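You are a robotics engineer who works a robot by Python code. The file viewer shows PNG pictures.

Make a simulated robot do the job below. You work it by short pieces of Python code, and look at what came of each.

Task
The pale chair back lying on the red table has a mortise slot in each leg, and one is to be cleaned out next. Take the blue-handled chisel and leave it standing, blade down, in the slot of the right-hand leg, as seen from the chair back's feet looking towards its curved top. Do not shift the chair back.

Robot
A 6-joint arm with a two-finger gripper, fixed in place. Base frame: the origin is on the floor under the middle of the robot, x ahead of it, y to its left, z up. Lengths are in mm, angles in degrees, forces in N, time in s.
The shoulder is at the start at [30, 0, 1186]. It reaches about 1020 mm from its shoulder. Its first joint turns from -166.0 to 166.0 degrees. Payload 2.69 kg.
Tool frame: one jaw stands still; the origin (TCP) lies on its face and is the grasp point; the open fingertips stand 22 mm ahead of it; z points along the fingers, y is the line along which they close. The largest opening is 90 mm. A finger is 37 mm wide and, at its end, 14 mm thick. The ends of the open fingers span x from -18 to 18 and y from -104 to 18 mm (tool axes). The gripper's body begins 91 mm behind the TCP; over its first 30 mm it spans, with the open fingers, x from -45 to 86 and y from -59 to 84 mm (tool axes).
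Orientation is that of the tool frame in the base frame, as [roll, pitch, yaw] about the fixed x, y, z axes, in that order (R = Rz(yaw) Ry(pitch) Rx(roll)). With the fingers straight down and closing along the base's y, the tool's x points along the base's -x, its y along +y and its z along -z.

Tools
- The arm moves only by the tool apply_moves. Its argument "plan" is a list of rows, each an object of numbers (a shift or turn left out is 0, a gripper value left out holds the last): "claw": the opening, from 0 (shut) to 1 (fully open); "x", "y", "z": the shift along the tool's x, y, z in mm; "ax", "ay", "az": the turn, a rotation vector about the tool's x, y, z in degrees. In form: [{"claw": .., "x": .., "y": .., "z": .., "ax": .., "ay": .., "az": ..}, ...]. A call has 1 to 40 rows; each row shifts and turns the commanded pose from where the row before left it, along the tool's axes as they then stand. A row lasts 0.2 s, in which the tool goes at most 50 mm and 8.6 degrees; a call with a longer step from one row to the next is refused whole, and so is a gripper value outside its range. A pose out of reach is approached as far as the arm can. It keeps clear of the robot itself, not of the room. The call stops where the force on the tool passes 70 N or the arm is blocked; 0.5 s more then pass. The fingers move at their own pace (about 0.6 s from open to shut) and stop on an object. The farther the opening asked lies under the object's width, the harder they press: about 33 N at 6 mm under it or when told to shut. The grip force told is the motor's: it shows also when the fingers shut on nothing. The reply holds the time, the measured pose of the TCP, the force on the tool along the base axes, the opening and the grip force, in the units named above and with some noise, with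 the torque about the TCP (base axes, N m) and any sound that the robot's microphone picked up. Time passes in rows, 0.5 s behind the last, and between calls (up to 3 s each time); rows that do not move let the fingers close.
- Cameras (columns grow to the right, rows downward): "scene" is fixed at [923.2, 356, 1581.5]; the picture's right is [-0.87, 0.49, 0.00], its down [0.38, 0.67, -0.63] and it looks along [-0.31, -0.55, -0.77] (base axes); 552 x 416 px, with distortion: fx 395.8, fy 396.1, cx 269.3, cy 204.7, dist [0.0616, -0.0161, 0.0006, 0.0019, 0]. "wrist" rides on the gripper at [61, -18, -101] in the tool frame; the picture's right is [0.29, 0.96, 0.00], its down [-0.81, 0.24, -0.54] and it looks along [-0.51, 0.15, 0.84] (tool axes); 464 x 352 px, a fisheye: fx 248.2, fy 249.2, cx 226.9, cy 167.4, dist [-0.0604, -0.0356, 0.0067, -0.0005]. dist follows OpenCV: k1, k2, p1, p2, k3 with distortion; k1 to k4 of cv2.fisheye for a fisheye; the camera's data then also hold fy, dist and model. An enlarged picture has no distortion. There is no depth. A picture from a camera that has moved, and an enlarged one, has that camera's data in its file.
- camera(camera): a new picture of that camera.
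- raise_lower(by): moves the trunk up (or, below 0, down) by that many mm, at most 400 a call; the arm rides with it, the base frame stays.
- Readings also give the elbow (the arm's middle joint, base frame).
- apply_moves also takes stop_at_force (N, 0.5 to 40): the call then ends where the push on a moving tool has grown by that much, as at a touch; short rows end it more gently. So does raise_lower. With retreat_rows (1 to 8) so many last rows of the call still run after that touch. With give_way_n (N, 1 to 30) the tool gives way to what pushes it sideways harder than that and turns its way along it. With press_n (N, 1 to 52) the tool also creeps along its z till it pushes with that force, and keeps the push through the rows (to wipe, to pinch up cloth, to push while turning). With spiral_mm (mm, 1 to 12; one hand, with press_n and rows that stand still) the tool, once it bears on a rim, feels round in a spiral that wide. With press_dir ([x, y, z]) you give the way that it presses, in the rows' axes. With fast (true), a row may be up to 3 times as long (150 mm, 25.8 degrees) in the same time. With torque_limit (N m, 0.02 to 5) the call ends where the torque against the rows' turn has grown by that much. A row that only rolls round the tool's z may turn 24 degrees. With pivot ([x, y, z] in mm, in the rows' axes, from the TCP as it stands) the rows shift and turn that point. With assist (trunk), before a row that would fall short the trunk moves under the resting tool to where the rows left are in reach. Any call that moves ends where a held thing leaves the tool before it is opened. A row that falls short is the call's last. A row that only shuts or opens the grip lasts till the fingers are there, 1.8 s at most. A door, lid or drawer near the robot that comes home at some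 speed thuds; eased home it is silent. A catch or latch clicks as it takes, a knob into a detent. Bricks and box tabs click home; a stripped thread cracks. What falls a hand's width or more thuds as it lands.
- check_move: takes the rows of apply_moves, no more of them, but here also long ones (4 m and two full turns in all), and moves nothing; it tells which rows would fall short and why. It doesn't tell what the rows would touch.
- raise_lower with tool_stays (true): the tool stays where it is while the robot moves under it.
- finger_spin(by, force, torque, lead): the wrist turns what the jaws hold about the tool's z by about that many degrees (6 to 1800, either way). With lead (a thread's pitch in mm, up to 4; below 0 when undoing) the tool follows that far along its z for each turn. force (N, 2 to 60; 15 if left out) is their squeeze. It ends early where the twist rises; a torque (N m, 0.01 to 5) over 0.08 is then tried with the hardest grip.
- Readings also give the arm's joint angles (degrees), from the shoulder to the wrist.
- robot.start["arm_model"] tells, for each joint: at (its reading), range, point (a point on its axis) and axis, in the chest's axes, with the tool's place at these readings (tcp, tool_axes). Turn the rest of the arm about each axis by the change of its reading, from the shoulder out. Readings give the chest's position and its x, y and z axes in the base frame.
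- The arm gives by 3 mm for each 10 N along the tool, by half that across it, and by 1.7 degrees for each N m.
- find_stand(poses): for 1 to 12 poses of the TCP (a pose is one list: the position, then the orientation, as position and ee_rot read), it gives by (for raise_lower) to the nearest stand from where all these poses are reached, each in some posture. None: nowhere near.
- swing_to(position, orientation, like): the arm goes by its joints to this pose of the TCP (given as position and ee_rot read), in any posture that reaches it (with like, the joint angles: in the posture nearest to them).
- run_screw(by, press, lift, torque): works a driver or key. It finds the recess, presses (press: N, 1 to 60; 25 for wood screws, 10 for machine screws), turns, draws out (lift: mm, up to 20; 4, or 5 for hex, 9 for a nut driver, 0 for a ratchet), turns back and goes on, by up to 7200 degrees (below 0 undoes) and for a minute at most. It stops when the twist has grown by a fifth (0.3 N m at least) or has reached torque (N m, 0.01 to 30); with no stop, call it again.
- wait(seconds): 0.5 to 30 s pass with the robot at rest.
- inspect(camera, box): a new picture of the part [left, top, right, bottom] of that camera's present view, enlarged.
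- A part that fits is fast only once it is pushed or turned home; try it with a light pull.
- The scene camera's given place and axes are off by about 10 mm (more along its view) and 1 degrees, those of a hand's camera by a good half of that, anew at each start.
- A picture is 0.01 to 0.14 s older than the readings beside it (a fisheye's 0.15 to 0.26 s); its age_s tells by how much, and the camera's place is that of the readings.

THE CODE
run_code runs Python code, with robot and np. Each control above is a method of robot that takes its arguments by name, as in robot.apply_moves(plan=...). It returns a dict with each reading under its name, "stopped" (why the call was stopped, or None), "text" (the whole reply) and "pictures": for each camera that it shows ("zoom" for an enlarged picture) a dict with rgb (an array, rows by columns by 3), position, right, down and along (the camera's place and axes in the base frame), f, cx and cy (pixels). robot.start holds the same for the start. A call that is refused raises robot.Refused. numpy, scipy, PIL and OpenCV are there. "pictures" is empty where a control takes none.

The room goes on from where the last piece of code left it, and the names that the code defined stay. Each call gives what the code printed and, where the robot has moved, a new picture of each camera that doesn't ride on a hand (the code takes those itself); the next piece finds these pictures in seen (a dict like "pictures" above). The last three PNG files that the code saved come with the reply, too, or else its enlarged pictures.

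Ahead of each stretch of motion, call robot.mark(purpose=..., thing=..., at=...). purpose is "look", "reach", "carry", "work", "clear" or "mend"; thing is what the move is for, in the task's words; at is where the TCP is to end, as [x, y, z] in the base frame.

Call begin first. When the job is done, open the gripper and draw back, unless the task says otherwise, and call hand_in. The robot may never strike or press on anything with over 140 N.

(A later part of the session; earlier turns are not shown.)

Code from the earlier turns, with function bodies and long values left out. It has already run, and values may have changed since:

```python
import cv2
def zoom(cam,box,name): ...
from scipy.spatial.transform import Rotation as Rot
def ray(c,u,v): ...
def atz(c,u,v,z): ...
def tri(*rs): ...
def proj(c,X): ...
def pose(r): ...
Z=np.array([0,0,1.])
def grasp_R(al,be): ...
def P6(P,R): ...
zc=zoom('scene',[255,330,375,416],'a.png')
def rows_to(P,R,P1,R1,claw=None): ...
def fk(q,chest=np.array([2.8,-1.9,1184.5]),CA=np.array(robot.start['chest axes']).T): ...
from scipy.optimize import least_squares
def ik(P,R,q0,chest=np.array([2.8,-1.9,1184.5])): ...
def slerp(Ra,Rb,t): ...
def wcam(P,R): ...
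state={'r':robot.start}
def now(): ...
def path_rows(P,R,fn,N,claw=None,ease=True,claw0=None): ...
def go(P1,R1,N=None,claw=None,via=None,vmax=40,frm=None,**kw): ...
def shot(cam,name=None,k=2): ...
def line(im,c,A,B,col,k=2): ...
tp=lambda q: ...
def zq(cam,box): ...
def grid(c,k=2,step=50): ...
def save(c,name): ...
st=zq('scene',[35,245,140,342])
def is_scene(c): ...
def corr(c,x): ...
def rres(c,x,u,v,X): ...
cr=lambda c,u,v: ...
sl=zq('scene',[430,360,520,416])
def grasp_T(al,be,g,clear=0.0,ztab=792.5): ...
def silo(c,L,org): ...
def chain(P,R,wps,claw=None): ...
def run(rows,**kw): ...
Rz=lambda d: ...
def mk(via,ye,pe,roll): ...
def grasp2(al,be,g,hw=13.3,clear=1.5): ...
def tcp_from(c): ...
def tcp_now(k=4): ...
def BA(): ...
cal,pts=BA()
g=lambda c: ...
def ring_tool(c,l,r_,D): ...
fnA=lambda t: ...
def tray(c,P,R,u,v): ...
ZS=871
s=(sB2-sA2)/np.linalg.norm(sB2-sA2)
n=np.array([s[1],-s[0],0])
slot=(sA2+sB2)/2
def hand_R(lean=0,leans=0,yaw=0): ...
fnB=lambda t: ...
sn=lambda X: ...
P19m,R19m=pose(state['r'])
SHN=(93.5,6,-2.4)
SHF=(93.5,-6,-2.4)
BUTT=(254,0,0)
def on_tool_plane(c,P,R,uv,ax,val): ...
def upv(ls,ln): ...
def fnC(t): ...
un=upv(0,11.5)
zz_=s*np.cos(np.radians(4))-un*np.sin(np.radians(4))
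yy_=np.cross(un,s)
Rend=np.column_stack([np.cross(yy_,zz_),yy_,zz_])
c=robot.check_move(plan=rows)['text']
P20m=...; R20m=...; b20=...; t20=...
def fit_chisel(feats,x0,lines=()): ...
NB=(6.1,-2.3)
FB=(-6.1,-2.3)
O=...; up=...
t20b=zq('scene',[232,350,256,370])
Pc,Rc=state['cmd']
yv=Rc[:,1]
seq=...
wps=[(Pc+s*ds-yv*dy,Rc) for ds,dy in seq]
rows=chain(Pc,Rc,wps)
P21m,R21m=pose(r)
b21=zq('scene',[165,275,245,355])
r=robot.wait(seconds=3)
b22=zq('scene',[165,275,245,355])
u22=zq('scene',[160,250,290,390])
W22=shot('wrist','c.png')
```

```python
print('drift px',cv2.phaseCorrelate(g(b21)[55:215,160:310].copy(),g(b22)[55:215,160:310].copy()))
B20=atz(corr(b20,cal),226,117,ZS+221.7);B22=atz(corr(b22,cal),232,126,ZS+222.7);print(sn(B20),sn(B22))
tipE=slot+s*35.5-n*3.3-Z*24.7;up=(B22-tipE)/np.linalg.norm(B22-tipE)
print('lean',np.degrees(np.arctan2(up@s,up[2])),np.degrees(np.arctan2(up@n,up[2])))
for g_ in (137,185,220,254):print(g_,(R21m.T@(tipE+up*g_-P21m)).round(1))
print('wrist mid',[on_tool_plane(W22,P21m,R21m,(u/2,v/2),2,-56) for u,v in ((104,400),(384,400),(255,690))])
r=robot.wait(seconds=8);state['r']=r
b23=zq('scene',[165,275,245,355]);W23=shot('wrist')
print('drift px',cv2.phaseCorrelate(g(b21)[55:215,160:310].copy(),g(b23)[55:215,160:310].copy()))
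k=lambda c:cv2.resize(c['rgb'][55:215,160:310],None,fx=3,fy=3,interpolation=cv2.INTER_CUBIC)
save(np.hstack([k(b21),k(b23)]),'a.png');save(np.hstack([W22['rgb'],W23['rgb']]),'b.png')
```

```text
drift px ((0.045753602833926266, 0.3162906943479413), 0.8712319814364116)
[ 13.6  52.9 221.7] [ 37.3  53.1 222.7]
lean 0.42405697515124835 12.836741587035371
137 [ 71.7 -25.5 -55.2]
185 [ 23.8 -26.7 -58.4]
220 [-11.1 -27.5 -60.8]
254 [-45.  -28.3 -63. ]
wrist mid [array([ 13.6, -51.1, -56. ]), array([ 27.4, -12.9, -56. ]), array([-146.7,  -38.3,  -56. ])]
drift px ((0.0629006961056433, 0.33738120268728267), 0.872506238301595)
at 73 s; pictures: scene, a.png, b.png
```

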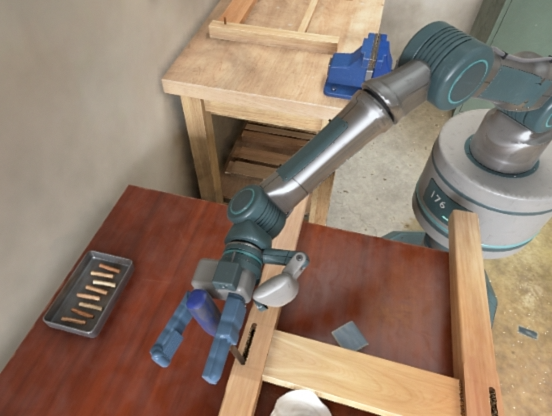

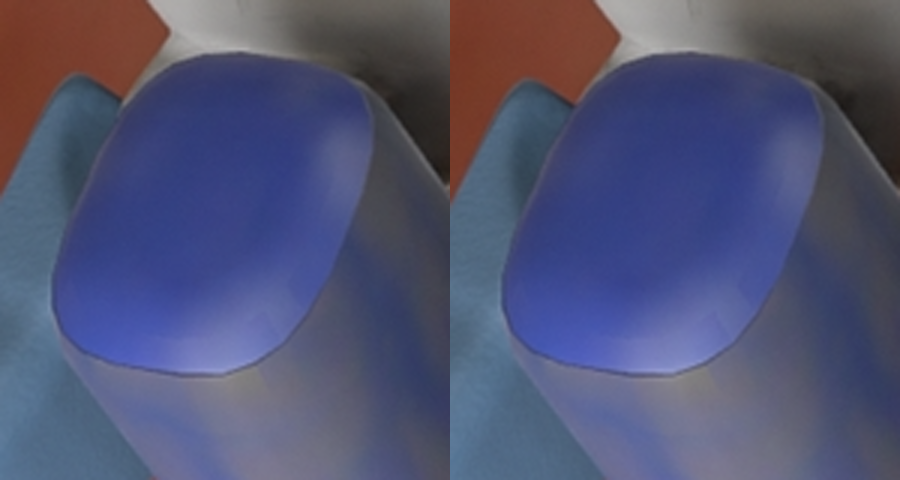

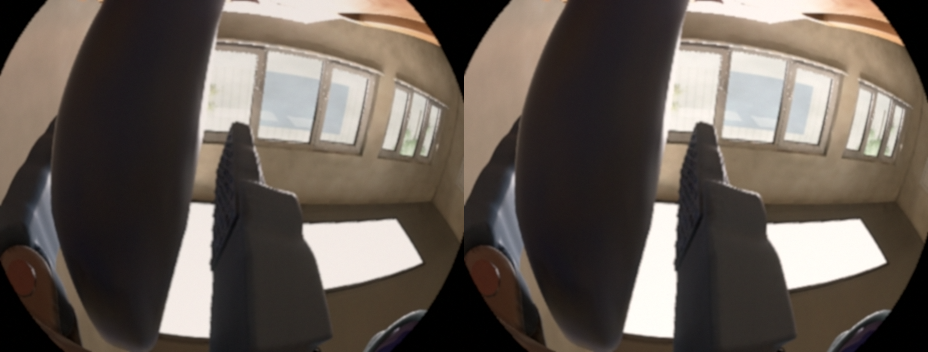

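```python
Pc,Rc=state['cmd']
Pend=Pc-Rc[:,2]*215+Z*30
robot.mark(purpose='clear',thing='blue-handled chisel',at=[float(v) for v in Pend])
fnD=lambda t:(Pc-Rc[:,2]*215*t+Z*30*t**3,Rc)
rows=path_rows(Pc,Rc,fnD,14)
for i,row in enumerate(rows):row['claw']=min(1.0,0.70+0.06*(i+1))
c=robot.check_move(plan=rows)['text'];print(c)
if c.startswith('every'):
    r=run(rows);state['cmd']=fnD(1)
    e1=zq('scene',[165,275,290,385]);eb=zq('scene',[165,275,245,355])
    r=robot.wait(seconds=5)
    e2=zq('scene',[165,275,290,385]);save(e2,'a.png');eb2=zq('scene',[165,275,245,355])
    print('drift',cv2.phaseCorrelate(g(eb)[55:215,160:310].copy(),g(eb2)[55:215,160:310].copy()))
    save(np.hstack([b23['rgb'],eb2['rgb']]),'b.png')
    e3=zq('scene',[215,325,262,372]);save(e3,'c.png')
    for nm,A_,box in (('tray',st,[35,245,140,342]),('left slot',sl,[430,360,520,416]),('rail',zc,[255,330,375,416])):
        print(nm,cv2.phaseCorrelate(g(A_),g(zq('scene',box))))
```

```text
every row is in reach
time_s: 76.5
position: [752.0, 11.8, 1096.0]
ee_rot: [110.3, 77.6, 156.0]
force: [0.0, 0.1, -0.6]
ft_torque: [-0.03, -0.01, 0.03]
width: 89.5
gripper_force: 0.1
joint angles: [15.9, 37.3, 0.0, 96.2, 107.0, 67.1, -124.5]
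elbow: [294.5, -76.9, 1344.0]
joints allow a turn about the tool's z of: [290.0, -40.0]
trunk travel left (down, up): [-115.0, 425.0]
chest position: [3.4, 0.4, 1046.0]
chest axes: [[1.0, 0.0, -0.0035], [0.0, 1.0, 0.0007], [0.0035, -0.0007, 1.0]]
drift ((0.0013499139170818353, -0.04140118517844371), 0.9281050893465678)
tray ((0.010704121571279757, -0.010007970486498152), 0.9394703652142498)
left slot ((-0.010114609833976829, -0.021750502436191255), 0.9546966533111446)
rail ((-0.013528572276925388, -0.018552366777299767), 0.9909602100711791)
at 82 s; pictures: scene, a.png, b.png, c.png
```

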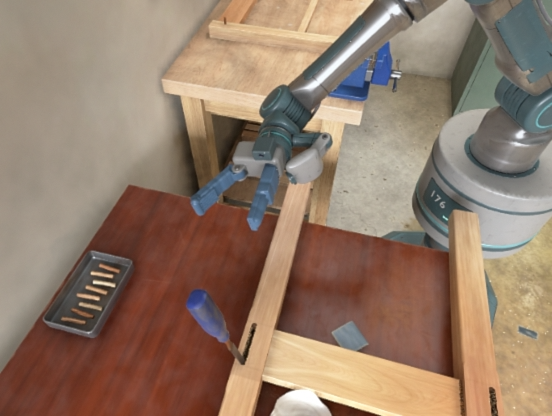

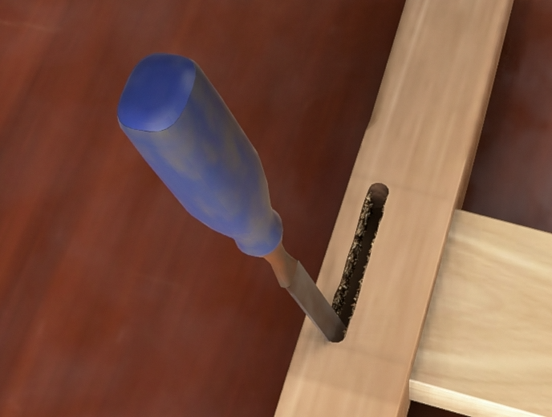

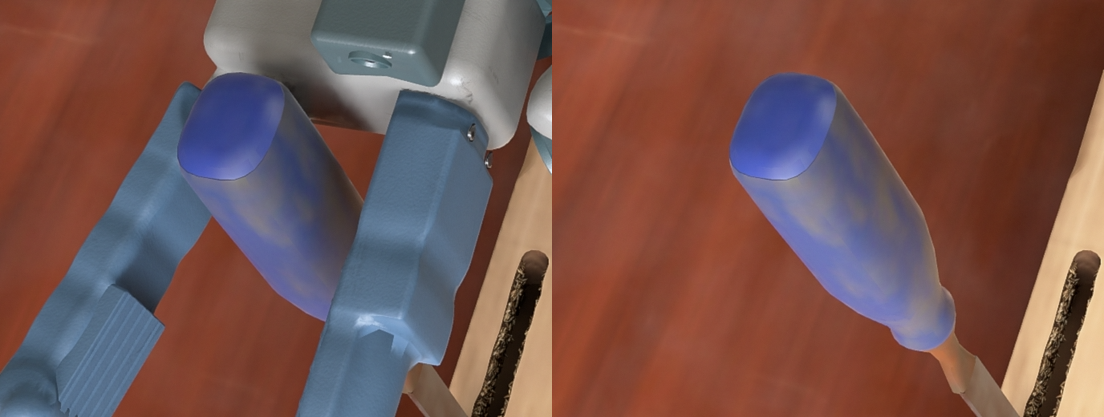

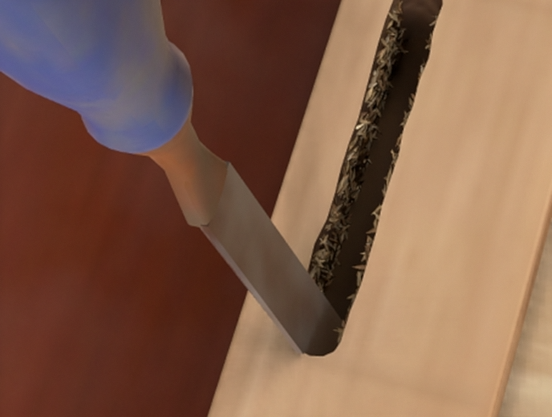

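```python
O,up,w_,t_=fit_chisel([(e3,(211,222),SHN),(e3,(229,162),SHF),(eb2,(232,126),BUTT)],[35,-3,-24,0,13,0])
print('tilt',np.degrees(np.arccos(up[2])))
Wf=shot('wrist');im=cv2.resize(Wf['rgb'],None,fx=2,fy=2,interpolation=cv2.INTER_CUBIC)
for g_ in (25,93.5,137,254):cv2.circle(im,tuple(np.int32(proj(corr(Wf,cal),O+up*g_)*2)),4,(0,255,0),1)
save(im,'a.png')
```

```text
tip s,n,z [ 33.8  -3.4 -24.6] lean s,n, twist [ 0.9 12.8  0.8] sd [0.7 0.7 0.5 0.3 0.3 2.9] cost 0.7
tilt 12.859365683703182
at 82 s; pictures: a.png
```

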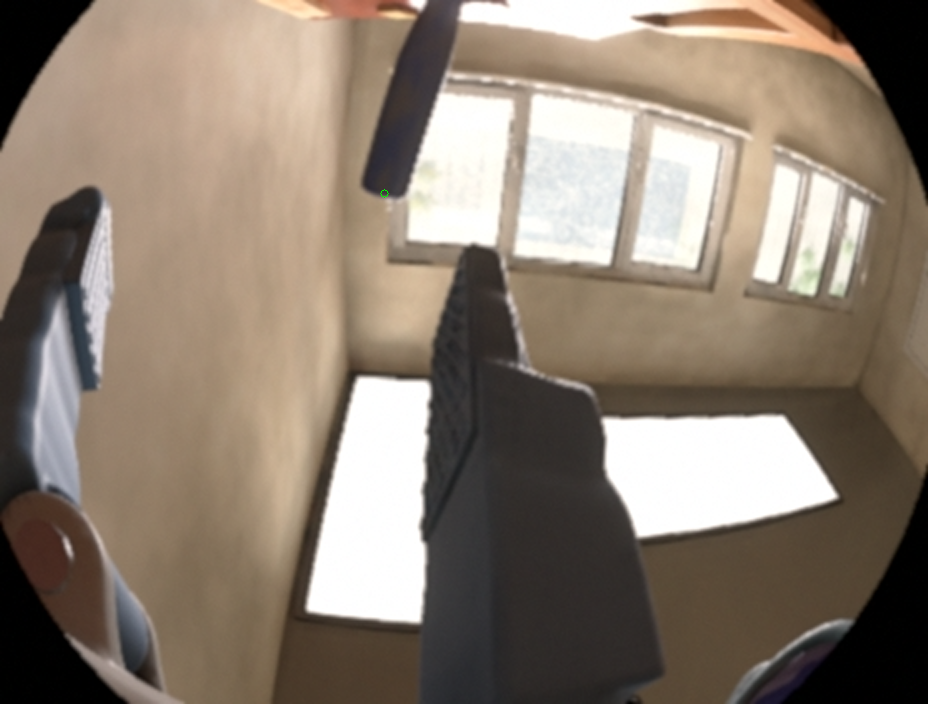

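Request:
hand_in()

```text
Handed in.
```

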